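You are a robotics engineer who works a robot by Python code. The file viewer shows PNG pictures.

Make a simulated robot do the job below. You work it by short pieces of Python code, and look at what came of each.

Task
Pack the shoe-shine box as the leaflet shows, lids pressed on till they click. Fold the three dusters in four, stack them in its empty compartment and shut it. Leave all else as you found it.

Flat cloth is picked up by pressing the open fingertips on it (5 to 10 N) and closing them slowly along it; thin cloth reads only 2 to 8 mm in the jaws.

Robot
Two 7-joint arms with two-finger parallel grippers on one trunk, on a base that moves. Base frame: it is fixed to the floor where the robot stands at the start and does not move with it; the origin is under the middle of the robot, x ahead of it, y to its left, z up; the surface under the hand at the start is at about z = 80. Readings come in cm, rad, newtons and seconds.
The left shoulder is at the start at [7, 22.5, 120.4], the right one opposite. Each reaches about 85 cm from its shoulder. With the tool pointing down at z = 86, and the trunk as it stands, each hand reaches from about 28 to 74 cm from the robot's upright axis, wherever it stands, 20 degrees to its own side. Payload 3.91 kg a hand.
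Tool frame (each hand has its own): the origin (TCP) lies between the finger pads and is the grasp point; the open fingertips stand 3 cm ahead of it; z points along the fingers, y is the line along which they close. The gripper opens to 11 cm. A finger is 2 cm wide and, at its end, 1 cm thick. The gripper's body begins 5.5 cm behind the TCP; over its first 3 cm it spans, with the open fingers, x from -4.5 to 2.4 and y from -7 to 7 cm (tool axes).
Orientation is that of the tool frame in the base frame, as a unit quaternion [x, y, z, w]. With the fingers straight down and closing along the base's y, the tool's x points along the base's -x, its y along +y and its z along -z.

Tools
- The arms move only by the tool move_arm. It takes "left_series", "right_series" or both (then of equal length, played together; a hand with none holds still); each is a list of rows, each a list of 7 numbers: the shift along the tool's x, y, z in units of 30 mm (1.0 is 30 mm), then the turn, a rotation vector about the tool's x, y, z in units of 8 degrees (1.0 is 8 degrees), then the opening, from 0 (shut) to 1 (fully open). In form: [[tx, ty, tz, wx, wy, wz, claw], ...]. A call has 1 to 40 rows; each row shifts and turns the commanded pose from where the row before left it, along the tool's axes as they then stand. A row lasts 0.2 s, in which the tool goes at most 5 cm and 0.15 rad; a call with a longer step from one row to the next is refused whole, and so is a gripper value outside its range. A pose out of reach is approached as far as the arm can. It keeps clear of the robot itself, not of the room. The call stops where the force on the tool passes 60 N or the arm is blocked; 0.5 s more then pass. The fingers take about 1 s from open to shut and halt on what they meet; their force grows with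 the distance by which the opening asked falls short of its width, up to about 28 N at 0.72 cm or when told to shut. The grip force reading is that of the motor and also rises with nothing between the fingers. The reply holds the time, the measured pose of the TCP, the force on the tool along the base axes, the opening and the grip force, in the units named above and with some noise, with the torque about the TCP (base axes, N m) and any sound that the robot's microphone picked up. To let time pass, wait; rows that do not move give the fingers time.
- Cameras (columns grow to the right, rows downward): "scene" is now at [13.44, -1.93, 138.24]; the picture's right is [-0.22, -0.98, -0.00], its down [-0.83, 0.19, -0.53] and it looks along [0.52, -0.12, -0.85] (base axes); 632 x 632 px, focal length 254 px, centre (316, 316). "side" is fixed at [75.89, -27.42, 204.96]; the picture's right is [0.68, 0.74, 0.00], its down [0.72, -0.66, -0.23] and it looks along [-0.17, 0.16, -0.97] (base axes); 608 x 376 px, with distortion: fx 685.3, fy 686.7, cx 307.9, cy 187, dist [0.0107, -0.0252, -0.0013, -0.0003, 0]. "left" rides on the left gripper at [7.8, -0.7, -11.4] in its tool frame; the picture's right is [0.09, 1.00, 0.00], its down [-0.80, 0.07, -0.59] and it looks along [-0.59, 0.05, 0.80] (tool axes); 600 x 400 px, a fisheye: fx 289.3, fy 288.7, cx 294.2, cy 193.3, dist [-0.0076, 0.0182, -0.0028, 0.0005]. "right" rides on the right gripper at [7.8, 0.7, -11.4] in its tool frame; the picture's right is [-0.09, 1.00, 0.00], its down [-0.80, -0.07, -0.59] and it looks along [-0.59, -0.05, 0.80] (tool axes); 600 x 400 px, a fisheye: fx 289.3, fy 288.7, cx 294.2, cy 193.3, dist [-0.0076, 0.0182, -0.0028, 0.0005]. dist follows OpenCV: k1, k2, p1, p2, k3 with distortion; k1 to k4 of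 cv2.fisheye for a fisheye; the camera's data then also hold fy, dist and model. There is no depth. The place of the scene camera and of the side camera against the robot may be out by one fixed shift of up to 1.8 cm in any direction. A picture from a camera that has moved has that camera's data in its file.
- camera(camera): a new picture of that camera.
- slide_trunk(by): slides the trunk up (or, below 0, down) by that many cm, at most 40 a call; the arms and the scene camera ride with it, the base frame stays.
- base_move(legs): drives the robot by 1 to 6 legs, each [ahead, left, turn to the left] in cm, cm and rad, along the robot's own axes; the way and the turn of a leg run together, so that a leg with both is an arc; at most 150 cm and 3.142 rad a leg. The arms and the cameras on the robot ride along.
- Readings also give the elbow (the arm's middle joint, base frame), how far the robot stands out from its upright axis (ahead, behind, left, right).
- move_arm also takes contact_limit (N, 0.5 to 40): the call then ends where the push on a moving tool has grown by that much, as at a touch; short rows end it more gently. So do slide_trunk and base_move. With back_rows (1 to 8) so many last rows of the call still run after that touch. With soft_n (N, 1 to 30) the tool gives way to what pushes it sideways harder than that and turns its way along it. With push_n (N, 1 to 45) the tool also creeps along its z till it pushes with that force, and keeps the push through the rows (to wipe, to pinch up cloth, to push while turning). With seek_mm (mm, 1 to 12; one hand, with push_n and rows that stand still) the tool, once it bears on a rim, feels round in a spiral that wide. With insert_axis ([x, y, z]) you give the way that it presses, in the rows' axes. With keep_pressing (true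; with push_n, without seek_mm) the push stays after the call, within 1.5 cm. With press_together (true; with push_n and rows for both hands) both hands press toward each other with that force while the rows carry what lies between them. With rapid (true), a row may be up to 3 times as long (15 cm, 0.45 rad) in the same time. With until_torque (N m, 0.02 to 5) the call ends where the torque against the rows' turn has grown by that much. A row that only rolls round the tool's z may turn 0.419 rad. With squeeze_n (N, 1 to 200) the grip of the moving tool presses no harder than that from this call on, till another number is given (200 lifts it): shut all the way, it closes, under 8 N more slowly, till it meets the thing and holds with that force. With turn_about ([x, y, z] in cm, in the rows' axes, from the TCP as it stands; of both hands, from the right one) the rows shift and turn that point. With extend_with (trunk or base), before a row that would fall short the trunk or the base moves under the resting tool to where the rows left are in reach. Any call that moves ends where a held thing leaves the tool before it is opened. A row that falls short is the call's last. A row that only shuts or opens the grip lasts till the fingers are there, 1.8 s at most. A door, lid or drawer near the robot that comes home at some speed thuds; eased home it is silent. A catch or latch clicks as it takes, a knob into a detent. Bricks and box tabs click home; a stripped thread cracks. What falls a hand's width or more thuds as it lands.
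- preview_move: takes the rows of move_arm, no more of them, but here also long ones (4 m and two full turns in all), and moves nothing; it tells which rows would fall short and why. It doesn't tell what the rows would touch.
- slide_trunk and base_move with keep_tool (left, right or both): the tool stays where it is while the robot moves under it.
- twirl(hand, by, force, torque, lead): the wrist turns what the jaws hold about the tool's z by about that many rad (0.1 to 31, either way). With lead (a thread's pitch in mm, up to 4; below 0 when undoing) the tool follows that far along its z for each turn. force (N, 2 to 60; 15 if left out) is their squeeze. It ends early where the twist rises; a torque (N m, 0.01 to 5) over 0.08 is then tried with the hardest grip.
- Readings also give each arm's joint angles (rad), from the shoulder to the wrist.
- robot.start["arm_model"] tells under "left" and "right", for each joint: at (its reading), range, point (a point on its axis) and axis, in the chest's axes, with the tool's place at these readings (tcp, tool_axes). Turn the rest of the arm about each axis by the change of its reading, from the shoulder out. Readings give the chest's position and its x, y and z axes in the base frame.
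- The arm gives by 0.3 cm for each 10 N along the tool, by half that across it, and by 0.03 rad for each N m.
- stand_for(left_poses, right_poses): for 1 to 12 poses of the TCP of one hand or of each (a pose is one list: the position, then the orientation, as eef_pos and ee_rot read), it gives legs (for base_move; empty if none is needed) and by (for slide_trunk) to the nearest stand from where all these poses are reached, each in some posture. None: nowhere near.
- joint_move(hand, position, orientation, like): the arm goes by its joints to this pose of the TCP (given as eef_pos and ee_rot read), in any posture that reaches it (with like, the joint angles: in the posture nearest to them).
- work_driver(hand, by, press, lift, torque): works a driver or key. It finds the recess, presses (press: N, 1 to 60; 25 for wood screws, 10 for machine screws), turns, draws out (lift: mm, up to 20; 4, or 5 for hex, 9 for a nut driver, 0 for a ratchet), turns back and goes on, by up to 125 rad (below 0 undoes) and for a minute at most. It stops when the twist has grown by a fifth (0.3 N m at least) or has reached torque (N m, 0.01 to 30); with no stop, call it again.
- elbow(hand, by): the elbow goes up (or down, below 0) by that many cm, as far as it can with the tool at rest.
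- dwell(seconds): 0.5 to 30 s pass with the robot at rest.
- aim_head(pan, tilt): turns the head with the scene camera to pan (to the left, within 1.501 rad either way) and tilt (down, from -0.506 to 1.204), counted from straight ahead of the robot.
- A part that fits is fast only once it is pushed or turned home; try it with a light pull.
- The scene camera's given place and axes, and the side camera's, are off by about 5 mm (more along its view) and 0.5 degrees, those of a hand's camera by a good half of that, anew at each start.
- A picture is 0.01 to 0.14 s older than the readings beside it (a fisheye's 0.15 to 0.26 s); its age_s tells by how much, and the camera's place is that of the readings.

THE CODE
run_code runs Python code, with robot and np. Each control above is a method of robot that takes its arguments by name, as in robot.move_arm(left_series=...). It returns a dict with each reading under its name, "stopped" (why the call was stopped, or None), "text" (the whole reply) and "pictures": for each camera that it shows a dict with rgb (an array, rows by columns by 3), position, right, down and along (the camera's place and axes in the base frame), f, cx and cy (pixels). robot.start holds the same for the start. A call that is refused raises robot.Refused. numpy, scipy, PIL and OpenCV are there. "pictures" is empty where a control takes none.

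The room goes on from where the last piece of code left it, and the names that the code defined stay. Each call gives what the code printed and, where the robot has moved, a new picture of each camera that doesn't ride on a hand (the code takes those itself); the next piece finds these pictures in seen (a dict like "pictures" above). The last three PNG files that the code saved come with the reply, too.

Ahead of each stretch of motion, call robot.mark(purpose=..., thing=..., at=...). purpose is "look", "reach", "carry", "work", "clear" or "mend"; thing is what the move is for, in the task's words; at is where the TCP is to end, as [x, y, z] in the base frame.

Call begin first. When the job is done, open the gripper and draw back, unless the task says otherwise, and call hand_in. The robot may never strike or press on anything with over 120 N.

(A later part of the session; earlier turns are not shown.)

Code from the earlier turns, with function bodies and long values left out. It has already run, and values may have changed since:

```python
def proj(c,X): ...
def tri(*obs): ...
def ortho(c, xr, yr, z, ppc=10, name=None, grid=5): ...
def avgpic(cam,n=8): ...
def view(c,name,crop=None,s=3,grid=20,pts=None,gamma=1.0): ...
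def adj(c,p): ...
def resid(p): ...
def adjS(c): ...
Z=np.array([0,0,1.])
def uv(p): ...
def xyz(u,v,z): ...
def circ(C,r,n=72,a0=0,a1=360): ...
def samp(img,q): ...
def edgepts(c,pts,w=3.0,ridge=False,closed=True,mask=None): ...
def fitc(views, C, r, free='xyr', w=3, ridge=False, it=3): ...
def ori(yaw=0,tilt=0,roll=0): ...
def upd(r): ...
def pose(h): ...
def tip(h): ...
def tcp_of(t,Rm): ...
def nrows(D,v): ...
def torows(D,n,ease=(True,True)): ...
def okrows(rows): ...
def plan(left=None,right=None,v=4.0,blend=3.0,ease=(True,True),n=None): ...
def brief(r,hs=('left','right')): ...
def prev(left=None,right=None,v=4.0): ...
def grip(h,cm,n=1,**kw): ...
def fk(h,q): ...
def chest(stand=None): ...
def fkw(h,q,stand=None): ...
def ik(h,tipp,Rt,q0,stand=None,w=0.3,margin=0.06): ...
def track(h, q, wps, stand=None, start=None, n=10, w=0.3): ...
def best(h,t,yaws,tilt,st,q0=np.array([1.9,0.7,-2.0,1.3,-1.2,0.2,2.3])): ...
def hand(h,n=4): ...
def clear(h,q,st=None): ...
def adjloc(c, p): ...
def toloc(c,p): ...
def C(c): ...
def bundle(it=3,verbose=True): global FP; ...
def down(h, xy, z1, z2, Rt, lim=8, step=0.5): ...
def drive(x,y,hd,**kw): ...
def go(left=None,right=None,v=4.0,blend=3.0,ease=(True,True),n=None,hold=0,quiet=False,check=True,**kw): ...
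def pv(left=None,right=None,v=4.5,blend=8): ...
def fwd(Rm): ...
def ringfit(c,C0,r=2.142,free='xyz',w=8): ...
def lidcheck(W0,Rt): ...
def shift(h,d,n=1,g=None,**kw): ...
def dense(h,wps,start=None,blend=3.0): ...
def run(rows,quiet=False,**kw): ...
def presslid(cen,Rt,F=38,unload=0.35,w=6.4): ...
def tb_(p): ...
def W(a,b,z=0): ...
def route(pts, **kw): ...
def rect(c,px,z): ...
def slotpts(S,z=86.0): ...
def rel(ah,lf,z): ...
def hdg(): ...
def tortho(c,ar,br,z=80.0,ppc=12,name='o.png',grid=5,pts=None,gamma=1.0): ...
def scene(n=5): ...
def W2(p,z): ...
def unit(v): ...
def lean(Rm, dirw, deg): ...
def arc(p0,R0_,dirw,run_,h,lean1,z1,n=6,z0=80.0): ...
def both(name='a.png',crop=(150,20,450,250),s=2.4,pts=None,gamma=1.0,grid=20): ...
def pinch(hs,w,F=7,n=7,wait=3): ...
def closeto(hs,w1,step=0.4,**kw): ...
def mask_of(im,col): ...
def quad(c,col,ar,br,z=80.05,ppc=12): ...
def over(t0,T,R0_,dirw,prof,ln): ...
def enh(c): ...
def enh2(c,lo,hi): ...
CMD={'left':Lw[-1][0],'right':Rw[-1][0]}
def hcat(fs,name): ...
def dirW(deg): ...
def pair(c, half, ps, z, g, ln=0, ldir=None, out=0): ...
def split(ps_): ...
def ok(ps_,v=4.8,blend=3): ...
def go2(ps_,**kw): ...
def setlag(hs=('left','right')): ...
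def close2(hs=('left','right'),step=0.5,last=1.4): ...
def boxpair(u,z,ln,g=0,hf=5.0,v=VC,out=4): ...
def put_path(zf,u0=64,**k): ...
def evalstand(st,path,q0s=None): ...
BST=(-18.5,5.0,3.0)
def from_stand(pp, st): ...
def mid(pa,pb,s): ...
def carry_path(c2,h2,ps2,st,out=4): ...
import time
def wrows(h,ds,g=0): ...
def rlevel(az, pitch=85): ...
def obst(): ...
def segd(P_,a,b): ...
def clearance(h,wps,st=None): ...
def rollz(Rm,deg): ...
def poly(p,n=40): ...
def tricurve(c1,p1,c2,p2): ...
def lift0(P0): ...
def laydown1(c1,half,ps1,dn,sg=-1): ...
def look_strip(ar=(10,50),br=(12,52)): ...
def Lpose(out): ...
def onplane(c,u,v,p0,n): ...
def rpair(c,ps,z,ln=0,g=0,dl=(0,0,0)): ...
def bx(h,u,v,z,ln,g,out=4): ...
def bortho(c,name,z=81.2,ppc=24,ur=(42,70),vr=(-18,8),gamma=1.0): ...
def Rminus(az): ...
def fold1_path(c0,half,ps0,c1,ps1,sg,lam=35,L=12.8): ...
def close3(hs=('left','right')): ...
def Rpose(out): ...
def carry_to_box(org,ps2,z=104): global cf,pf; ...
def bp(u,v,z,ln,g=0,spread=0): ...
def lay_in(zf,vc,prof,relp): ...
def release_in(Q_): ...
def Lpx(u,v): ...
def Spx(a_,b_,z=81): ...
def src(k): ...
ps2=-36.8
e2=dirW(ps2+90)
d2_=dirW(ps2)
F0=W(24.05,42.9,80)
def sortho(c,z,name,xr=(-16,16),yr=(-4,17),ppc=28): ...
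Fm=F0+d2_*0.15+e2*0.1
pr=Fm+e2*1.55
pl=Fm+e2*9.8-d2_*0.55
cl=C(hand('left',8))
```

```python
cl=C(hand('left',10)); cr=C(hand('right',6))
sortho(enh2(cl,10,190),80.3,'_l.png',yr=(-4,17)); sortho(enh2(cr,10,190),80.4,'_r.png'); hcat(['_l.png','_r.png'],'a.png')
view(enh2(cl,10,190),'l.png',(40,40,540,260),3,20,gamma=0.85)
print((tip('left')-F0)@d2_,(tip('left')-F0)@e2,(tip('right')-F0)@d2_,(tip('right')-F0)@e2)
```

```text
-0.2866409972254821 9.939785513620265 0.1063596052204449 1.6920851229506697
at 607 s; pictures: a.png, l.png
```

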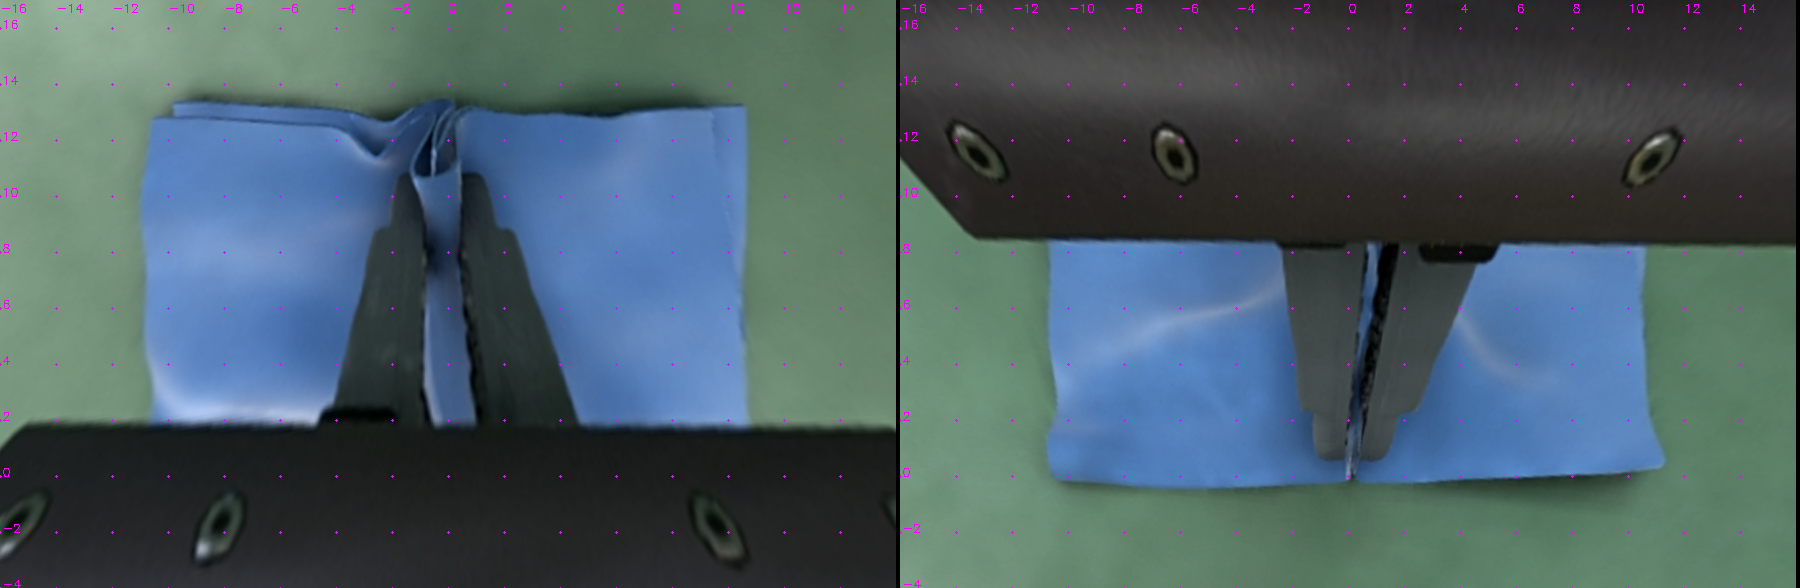

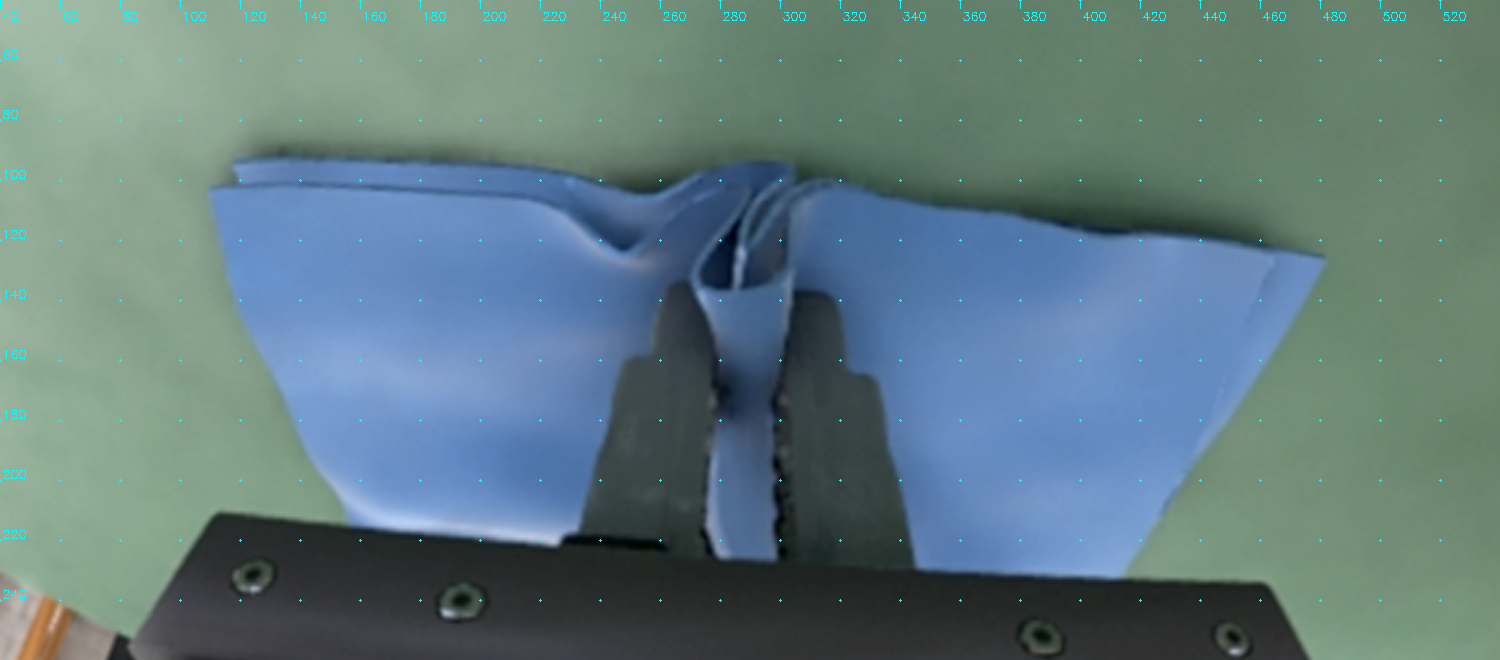

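```python
pl2=pl-d2_*0.55
robot.mark(purpose='mend',thing='blue duster (regrip the loop)',at=[float(x) for x in tcp_of(pl2+Z*0.22,Lpose(14))])
go(left=[(pl+Z*1.0,Lpose(14),1.7),(pl2+Z*1.05,Lpose(14),3.0)],n=4,blend=0.2,ease=(False,False),quiet=True)
go(left=[(pl2+Z*0.22,Lpose(14),3.0)],n=2,blend=0.5)
CMD['left']=pl2+Z*0.22
closeto(['left'],1.6,0.7)
cl=C(hand('left',12)); view(enh2(cl,0,170),'_0.png',(200,60,380,240),4.5,10,gamma=0.8); view(enh2(cl,0,150),'_1.png',(255,85,325,175),9,5,gamma=0.7); hcat(['_0.png','_1.png'],'a.png')
print((tip('left')-F0)@d2_)
```

```text
left tip [33.94 59.54 80.45] z [-0.15 -0.2  -0.97] F [-1.9, -0.2, 7.9] M [0.3, 0.1, -0.16] w 2.98 g 0.3 elb [15.7, 79.1, 123.3]
t 609.2 stopped None ["left joints allow a turn about the tool's z of: [2.793, -2.793]"]
left tip [34.01 59.49 80.45] z [-0.14 -0.19 -0.97] F [0.3, -1.2, 6.2] M [0.07, 0.1, -0.25] w 1.45 g 3.4 elb [15.7, 79.1, 123.3]
t 610.8 stopped None ["left joints allow a turn about the tool's z of: [2.793, -2.793]"]
-0.9204765349834694
at 611 s; pictures: scene, side, a.png
```

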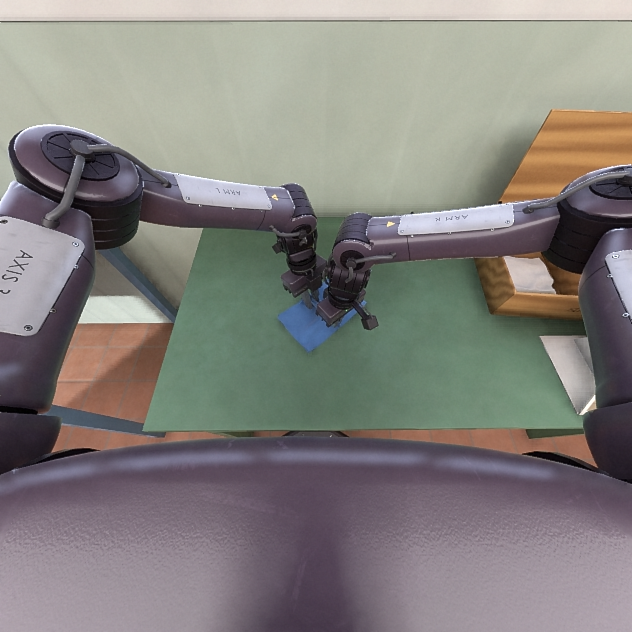

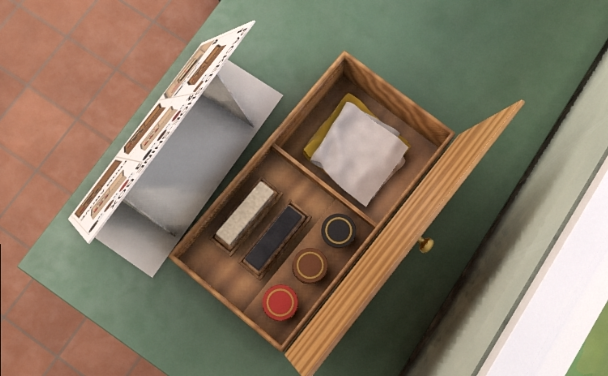

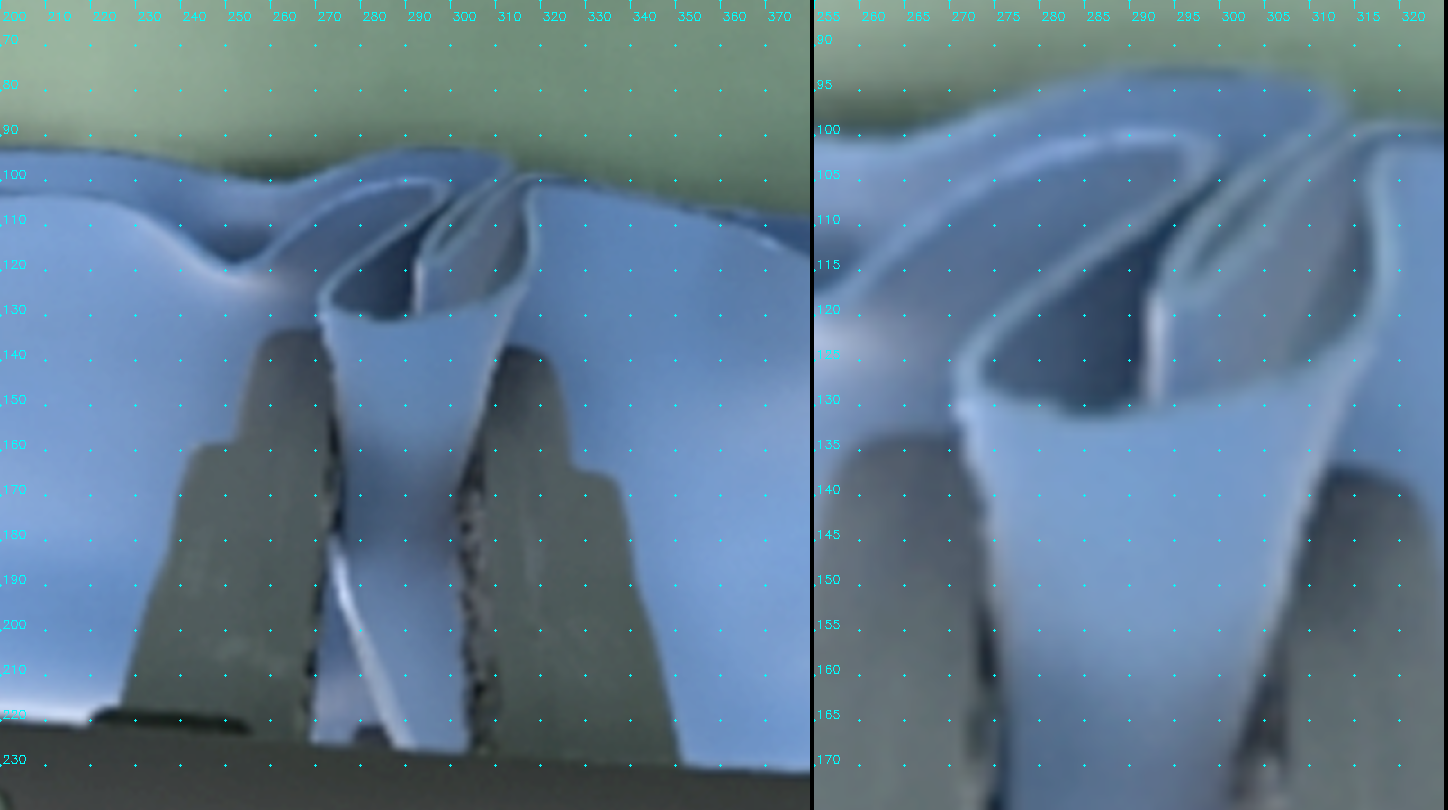

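```python
r=grip('left',0,n=2)
cl=C(hand('left',12)); view(enh2(cl,0,170),'a.png',(235,80,345,230),6.5,10,gamma=0.75)
```

```text
left tip [34.01 59.46 80.45] z [-0.14 -0.19 -0.97] F [0.6, -2.3, 5.6] M [0.1, 0.07, -0.26] w 0.66 g 5.0 elb [15.7, 79.2, 123.3]
t 616.2 stopped None ["left joints allow a turn about the tool's z of: [2.793, -2.793]"]
at 616 s; pictures: scene, side, a.png
```

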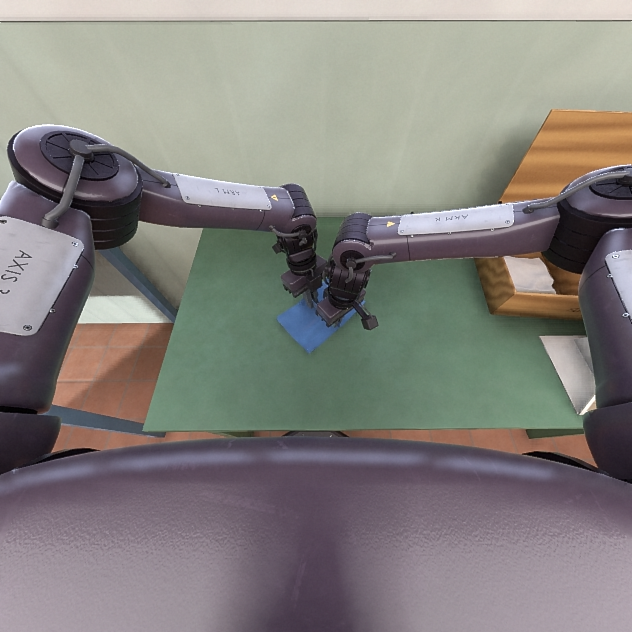

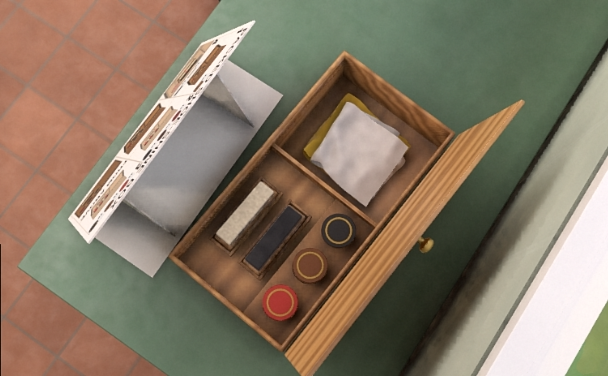

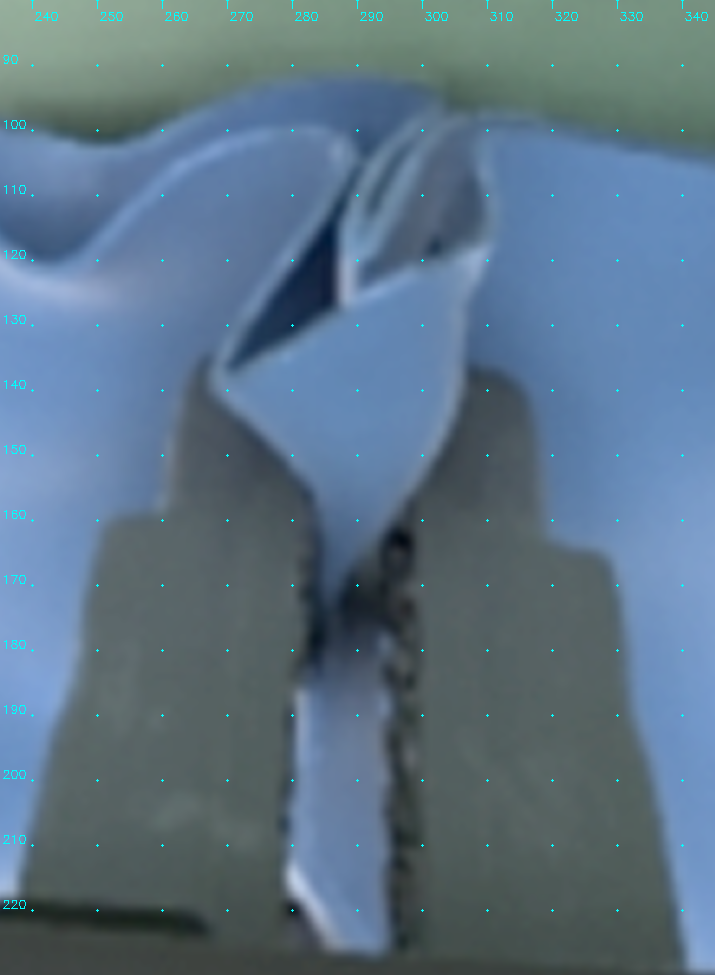

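```python
robot.mark(purpose='carry',thing='blue duster (second fold, to the compartment)',at=[float(x) for x in tcp_of(*boxpair(51,85.5,12)[0][:2])])
setlag()
go(left=[(pl2+Z*0.9,Lpose(14),0)],right=[(pr+Z*0.7,Rpose(4),0)],n=3,ease=(False,False))
go(left=[(pl2+Z*4.3,Lpose(14),0)],right=[(pr+Z*4.0,Rpose(4),0)],n=3,ease=(False,True))
cl=C(hand('left',8)); view(enh2(cl,0,170),'_1.png',(205,40,375,210),5.5,10,gamma=0.7)
cs=scene(3); view(cs,'_s.png',(260,260,380,370),7,0); hcat(['_1.png','_s.png'],'a.png')
```

```text
left tip [33.96 59.48 80.86] z [-0.15 -0.2  -0.97] F [-1.0, -2.9, 1.7] M [0.06, -0.02, -0.24] w 0.37 g 28.0 elb [15.7, 79.2, 123.6]
right tip [29.92 52.23 80.69] z [ 0.04  0.06 -1.  ] F [1.1, 4.2, -0.3] M [-0.25, 0.02, -0.06] w 0.39 g 27.7 elb [26.6, 24.1, 121.3]
t 618.2 stopped None ["left joints allow a turn about the tool's z of: [2.793, -2.793]", "right joints allow a turn about the tool's z of: [0.873, -5.411]"]
left tip [33.96 59.49 84.2 ] z [-0.15 -0.2  -0.97] F [-1.7, -4.0, 0.4] M [0.22, -0.1, 0.01] w 0.37 g 27.8 elb [15.3, 79.7, 126.0]
right tip [29.96 52.23 84.03] z [ 0.05  0.05 -1.  ] F [0.3, 4.9, -1.5] M [-0.12, -0.07, 0.03] w 0.39 g 28.3 elb [26.5, 23.6, 123.0]
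t 619.1 stopped None ["left joints allow a turn about the tool's z of: [2.793, -2.793]", "right joints allow a turn about the tool's z of: [0.873, -5.585]"]
at 619 s; pictures: scene, side, a.png
```

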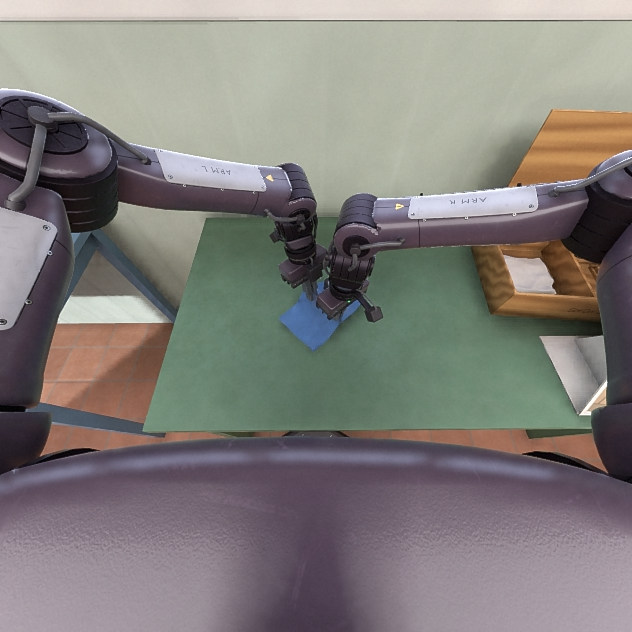

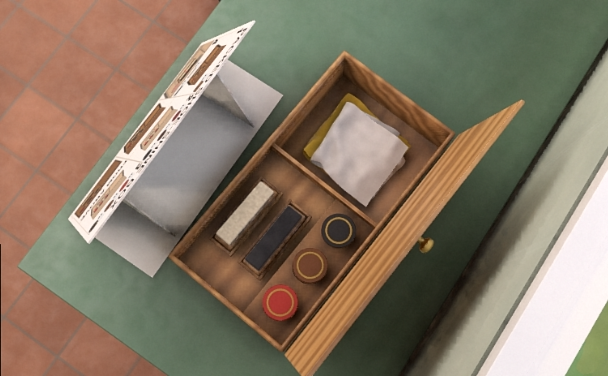

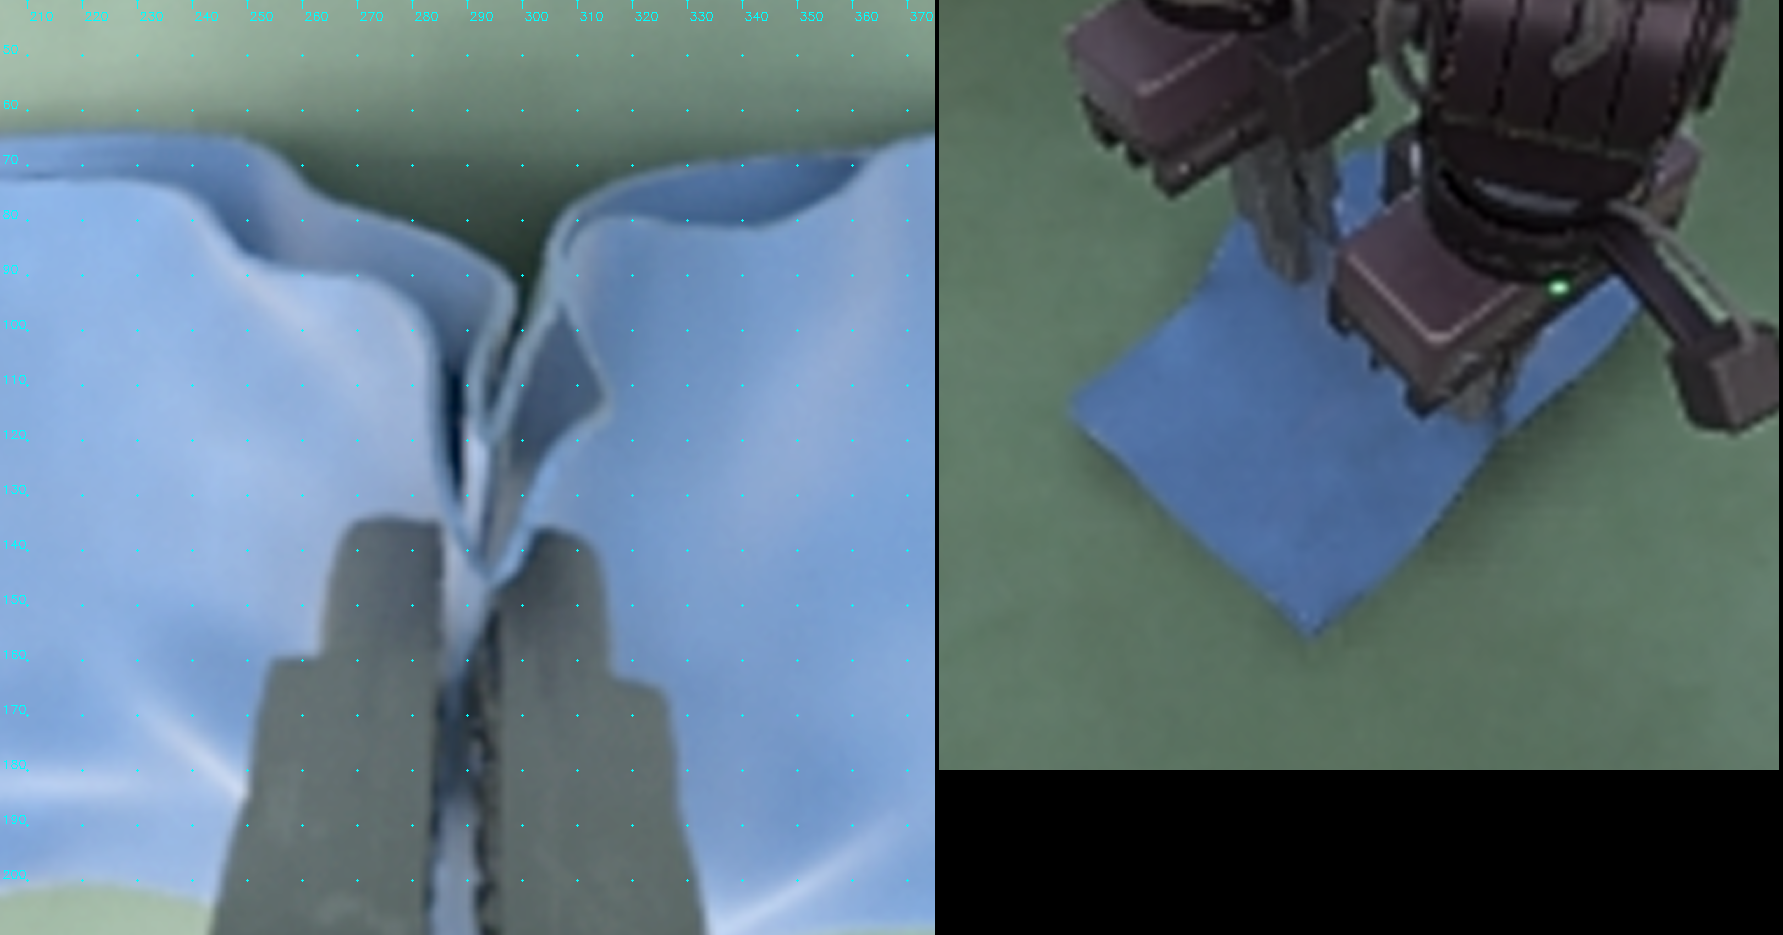

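```python
org=pr+e2*4.0
PAIR=[(np.array([-0.9,4.0,0.2]),lean(ori(-90,0),-np.array([0,1.,0]),14)),(np.array([0,-4.0,0.]),lean(ori(90,0),np.array([0,1.,0]),4))]
carry_to_box(org,ps2)
cl,cr=both('a.png',(150,0,450,260),2.8)
cs=scene(3); view(cs,'s.png',(270,160,410,280),6,0)
```

```text
left tip [ 46.03  61.37 104.38] z [ 0.39 -0.12 -0.91] F [0.4, -0.7, -0.2] M [0.17, 0.15, -0.29] w 0.36 g 27.9 elb [11.9, 83.2, 133.3]
right tip [ 49.4   54.06 103.92] z [ 0.3   0.18 -0.94] F [-1.7, 2.7, 0.6] M [-0.34, -0.25, -0.27] w 0.39 g 27.4 elb [23.4, 25.2, 135.6]
t 623.3 stopped None ["left joints allow a turn about the tool's z of: [2.793, -1.92]", "right joints allow a turn about the tool's z of: [2.269, -4.189]"]
at 624 s; pictures: scene, side, a.png, s.png
```

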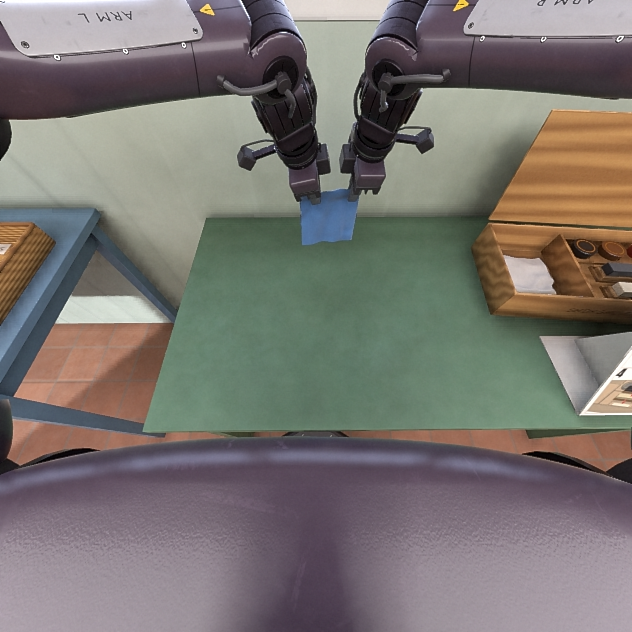

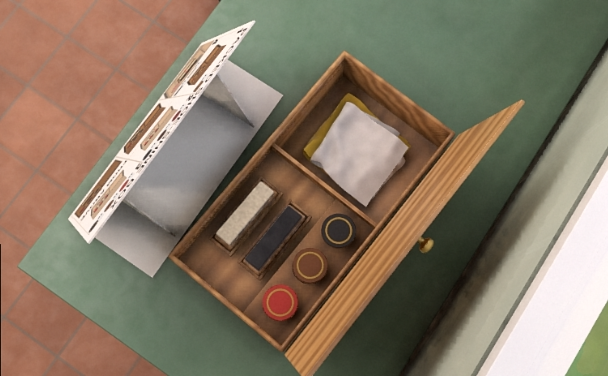

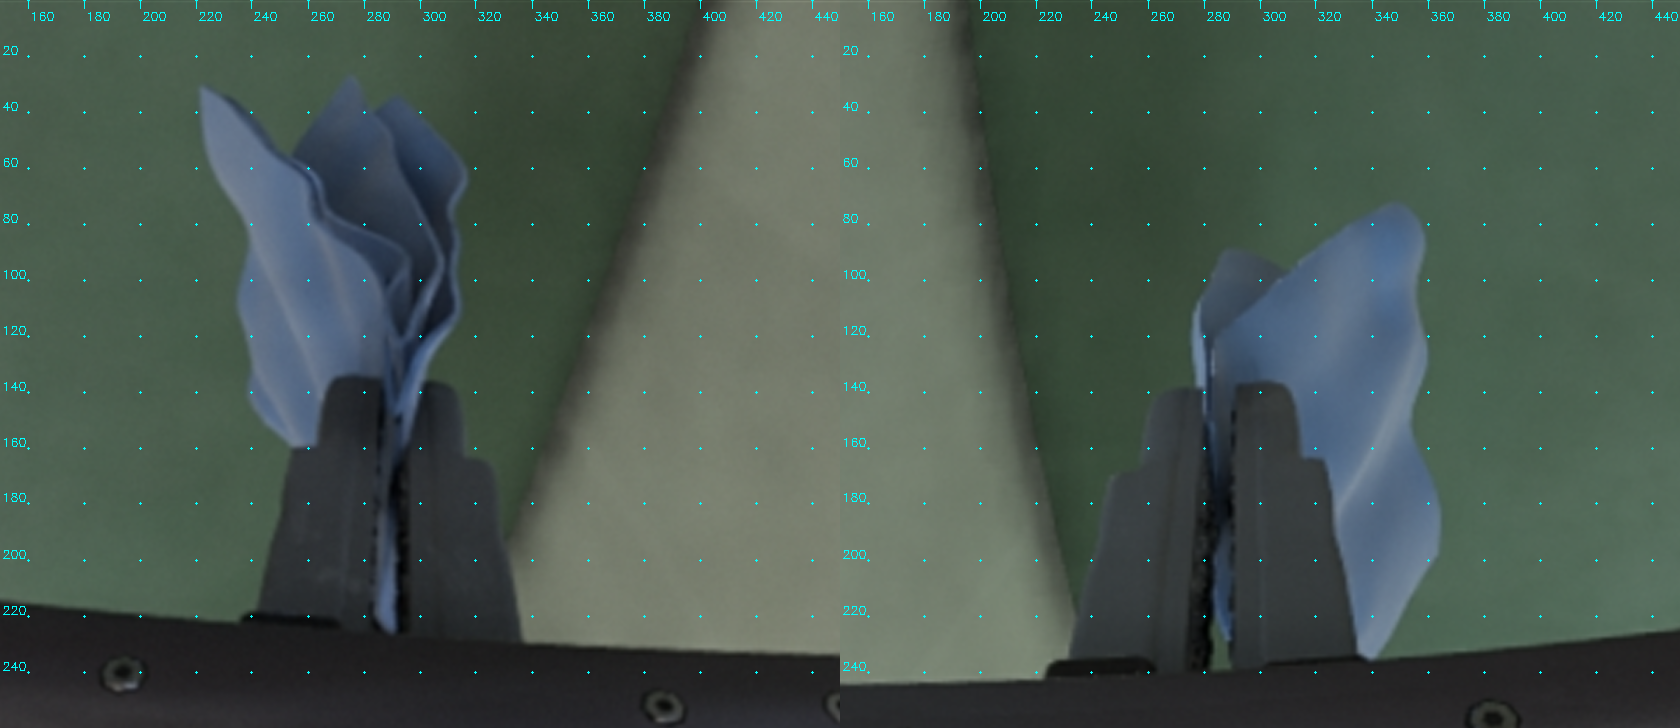

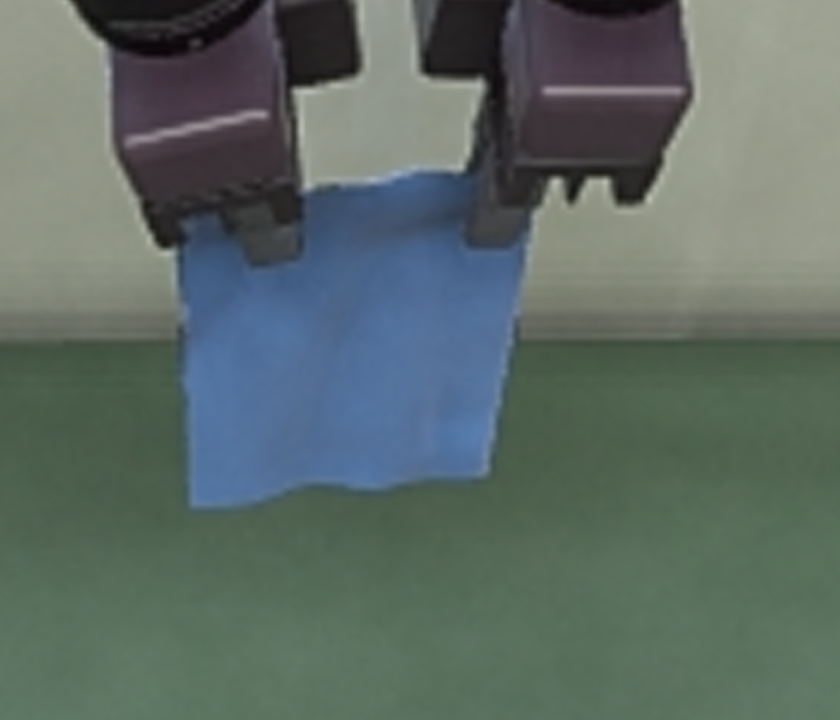

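```python
route([BST])
time.sleep(1.5)
cl,cr=both('a.png',(150,0,450,260),2.8)
cs=scene(3); view(cs,'s.png',(260,150,420,330),5,10)
sd=avgpic('side',3); view(sd,'d.png',(250,20,520,240),3.5,10)
print([uv(tip(h)) for h in ('left','right')])
```

```text
left tip [ 58.42   8.42 104.3 ] z [ 0.36 -0.18 -0.91] F [-0.3, -0.2, 2.6] M [0.17, 0.05, -0.15] w 0.36 g 28.2 elb [28.49, 35.8, 133.2]
right tip [ 60.45   0.66 103.9 ] z [ 0.32  0.12 -0.94] F [-1.1, 1.8, 0.1] M [-0.34, -0.26, -0.23] w 0.39 g 28.3 elb [29.9, -23.3, 135.6]
t 628.2 stopped None []
stand [-18.66   6.47   0.  ] 2.979380534680281
[array([ 59.02,  -0.2 , 104.3 ]), array([ 59.9 ,  -8.18, 103.9 ])]
at 628 s; pictures: scene, side, a.png, s.png, d.png
```

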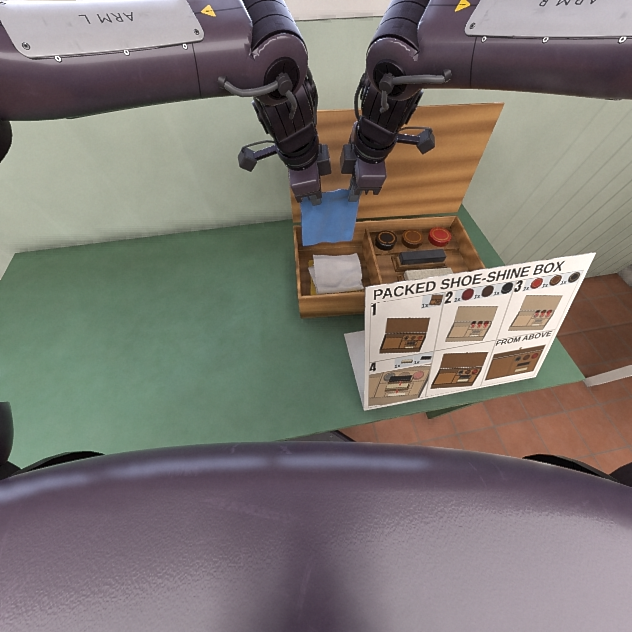

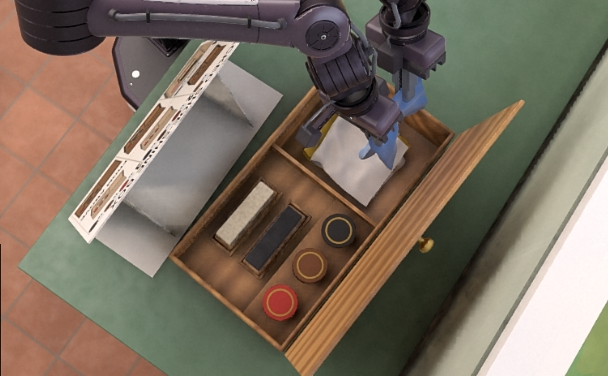

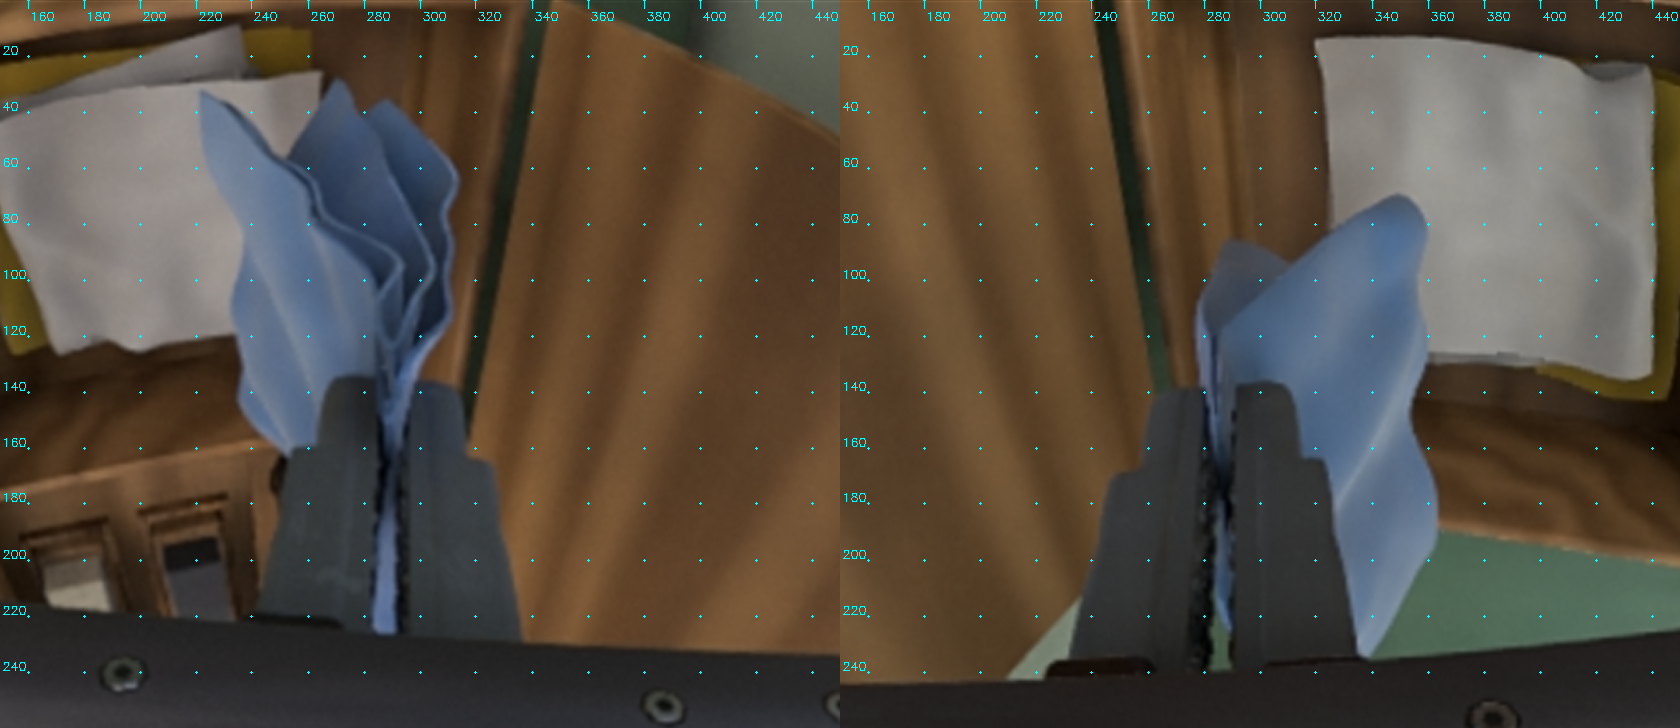

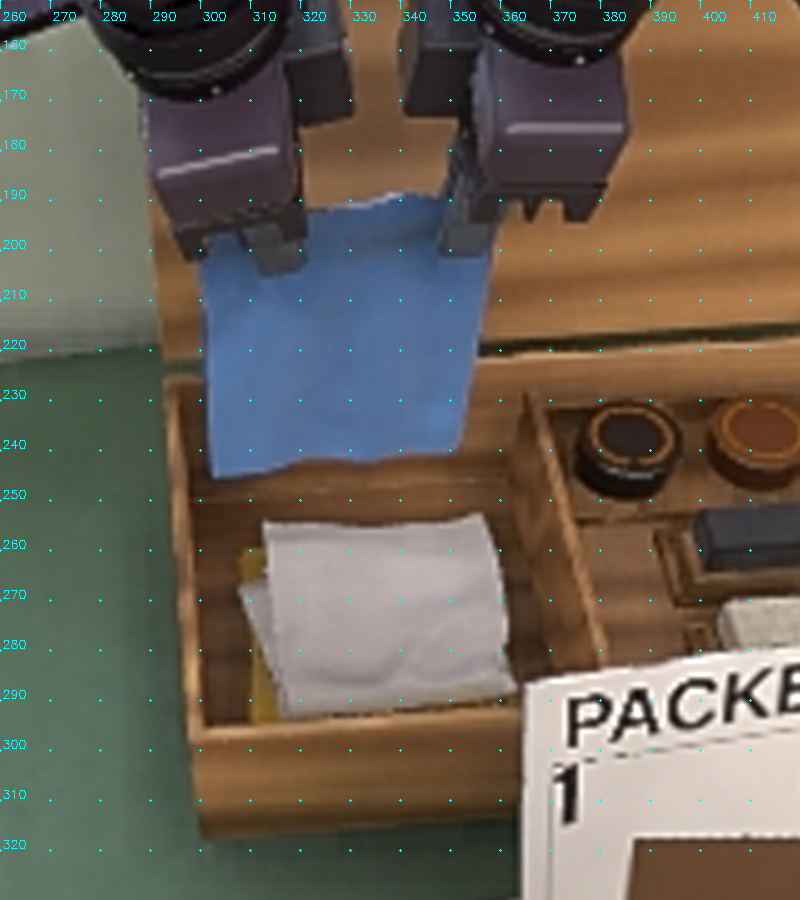

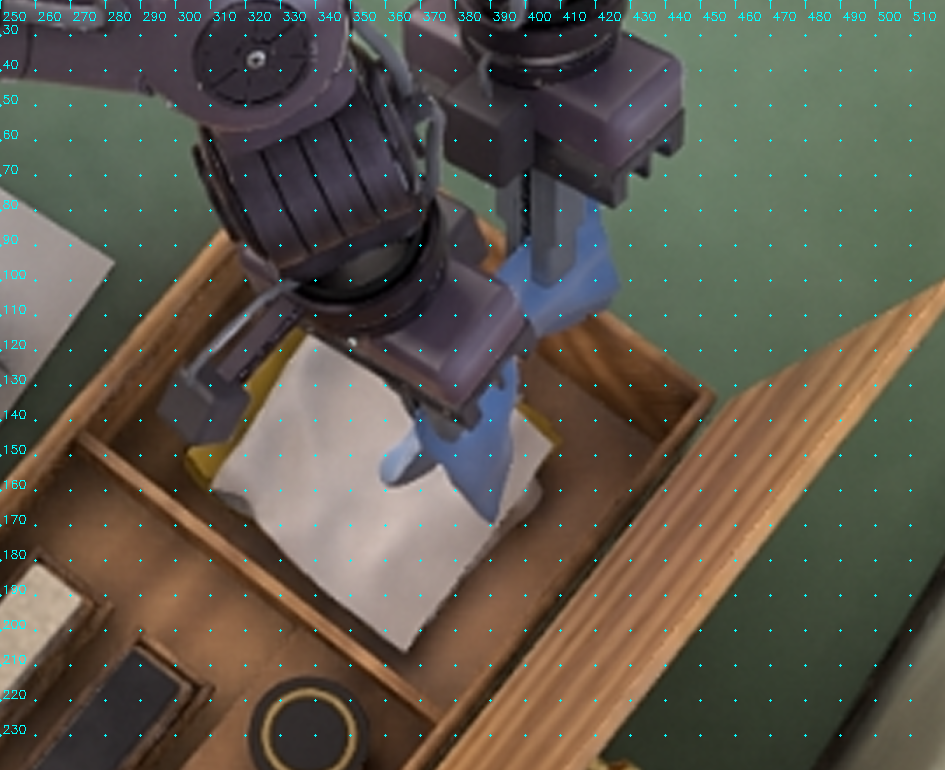

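```python
sd['h']='side'; sdc=C(sd)
for nm,o in (('near-left',((cs,302.5,245.5),(cl,222,32))),('near-right',((cs,351.5,240),(cr,350,69))),('near-right s',((sdc,360,157),(cr,350,69))),('far-right',((sdc,390.5,169),(cr,291,85))),('far-left',((sdc,425,105),(cl,288,36)))):
    X,e=tri(*o); print(nm,uv(X),e)
for nm,o in (('white FL',((cs,312.5,254),(cl,265,25.5))),('white FR',((cs,357,253),(cr,319.5,14))),('white NR',((cs,363,288),(cr,439,23))),('white FR s',((sdc,366,206),(cr,319.5,14))),('white NR s',((sdc,310.5,159.5),(cr,439,23)))):
    X,e=tri(*o); print(nm,uv(X),e)
```

```text
near-left [56.82  3.41 93.48] [0.27 0.27]
near-right [58.73 -9.35 92.01] [0.2 0.2]
near-right s [58.53 -9.44 92.49] [0.21 0.21]
far-right [63.84 -7.8  92.51] [0.16 0.16]
far-left [61.57  3.52 96.22] [0.31 0.31]
white FL [62.65  0.59 84.13] [0.24 0.24]
white FR [ 63.82 -13.08  81.67] [0.18 0.18]
white NR [ 50.45 -12.66  81.84] [0.37 0.37]
white FR s [ 63.75 -13.11  81.81] [0.15 0.15]
white NR s [ 50.83 -13.29  85.11] [0.12 0.12]
at 628 s; pictures: none, as the robot has not moved
```

```python
zf=82.7; vc=-7.1
prof=[(u,z-zf,l) for u,z,l in ((61.3,100.3,20),(63.8,97.2,21),(64.9,95.2,21),(64.3,93.6,21),(61.3,91.6,19),(56.8,88.6,16),(51.4,85.3,12))]
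relp=[(u,z-zf,l,g,s) for u,z,l,g,s in ((48.8,87.8,8,1.9,0),(47.8,90.6,6,1.9,0.2),(49,96,8,2.5,1.5),(50,101,10,4,4))]
P_=[bp(u,vc,zf+h,l) for u,h,l in prof]
def corners(t,R_):
    return np.array([t+R_@np.array([x,y,z]) for x in(-4.5,2.4) for y in(-7,7) for z in (-8.5,-11.5)])
for pp in P_:
    o=[]
    for t,R_,g in pp:
        K=np.array([uv(k) for k in corners(t,R_)]); o.append('lid gap %.1f low z %.1f'%((68.4+(K[:,2]-90)*np.tan(np.radians(10))-K[:,0]).min(),K[:,2].min()))
    print(o)
clearance('right',[p[1] for p in P_])
```

```text
['lid gap 7.6 low z 105.3', 'lid gap 7.0 low z 105.7']
['lid gap 4.7 low z 102.0', 'lid gap 4.1 low z 102.5']
['lid gap 3.3 low z 100.0', 'lid gap 2.7 low z 100.5']
['lid gap 3.6 low z 98.5', 'lid gap 3.0 low z 98.8']
['lid gap 5.9 low z 96.8', 'lid gap 5.3 low z 97.2']
['lid gap 9.3 low z 94.2', 'lid gap 8.7 low z 94.7']
['lid gap 13.4 low z 91.5', 'lid gap 12.7 low z 92.0']
err 0.0 leaflet 16 lid 6 box 14 elbow [  9. -30. 134.] wristz 127 camz 113 q [ 2.   0.3 -2.1  1.3 -1.   0.3  0.9]
err 0.0 leaflet 16 lid 3 box 10 elbow [ 10. -29. 131.] wristz 124 camz 110 q [ 1.9  0.3 -2.2  1.2 -0.9  0.3  0.9]
err 0.0 leaflet 15 lid 1 box 8 elbow [ 11. -28. 130.] wristz 122 camz 108 q [ 1.9  0.3 -2.2  1.1 -0.9  0.3  0.9]
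err 0.0 leaflet 14 lid 2 box 7 elbow [ 11. -29. 129.] wristz 120 camz 107 q [ 1.9  0.3 -2.2  1.2 -0.9  0.2  0.9]
err 0.0 leaflet 12 lid 4 box 7 elbow [ 10. -30. 129.] wristz 119 camz 105 q [ 1.9  0.3 -2.2  1.3 -0.9  0.2  0.9]
err 0.0 leaflet 10 lid 7 box 6 elbow [ 10. -32. 129.] wristz 117 camz 102 q [ 1.8  0.4 -2.2  1.4 -0.9  0.1  1. ]
err 0.0 leaflet 7 lid 12 box -0 elbow [  9. -33. 128.] wristz 114 camz 99 q [ 1.8  0.4 -2.2  1.6 -0.9  0.1  1. ]
at 628 s; pictures: none, as the robot has not moved
```

```python
Q_=lay_in(zf,vc,prof,relp)
cl,cr=both('a.png',(130,20,470,240),2.5)
cs=scene(3); view(cs,'s.png',(280,210,390,310),7,10)
```

```text
OK
left tip [50.43  4.38 85.52] z [ 0.23 -0.21 -0.95] F [-0.8, -0.7, 0.8] M [0.22, -0.18, -0.13] w 0.36 g 27.9 elb [31.0, 34.6, 123.6]
right tip [52.43 -3.38 85.25] z [ 0.2   0.1  -0.97] F [0.9, 1.9, 0.7] M [-0.3, -0.07, -0.05] w 0.39 g 28.1 elb [31.6, -27.2, 127.5]
t 632.5 stopped None ["left joints allow a turn about the tool's z of: [2.793, -1.92]", "right joints allow a turn about the tool's z of: [2.269, -4.189]"]
at 633 s; pictures: scene, side, d.png, a.png, s.png
```

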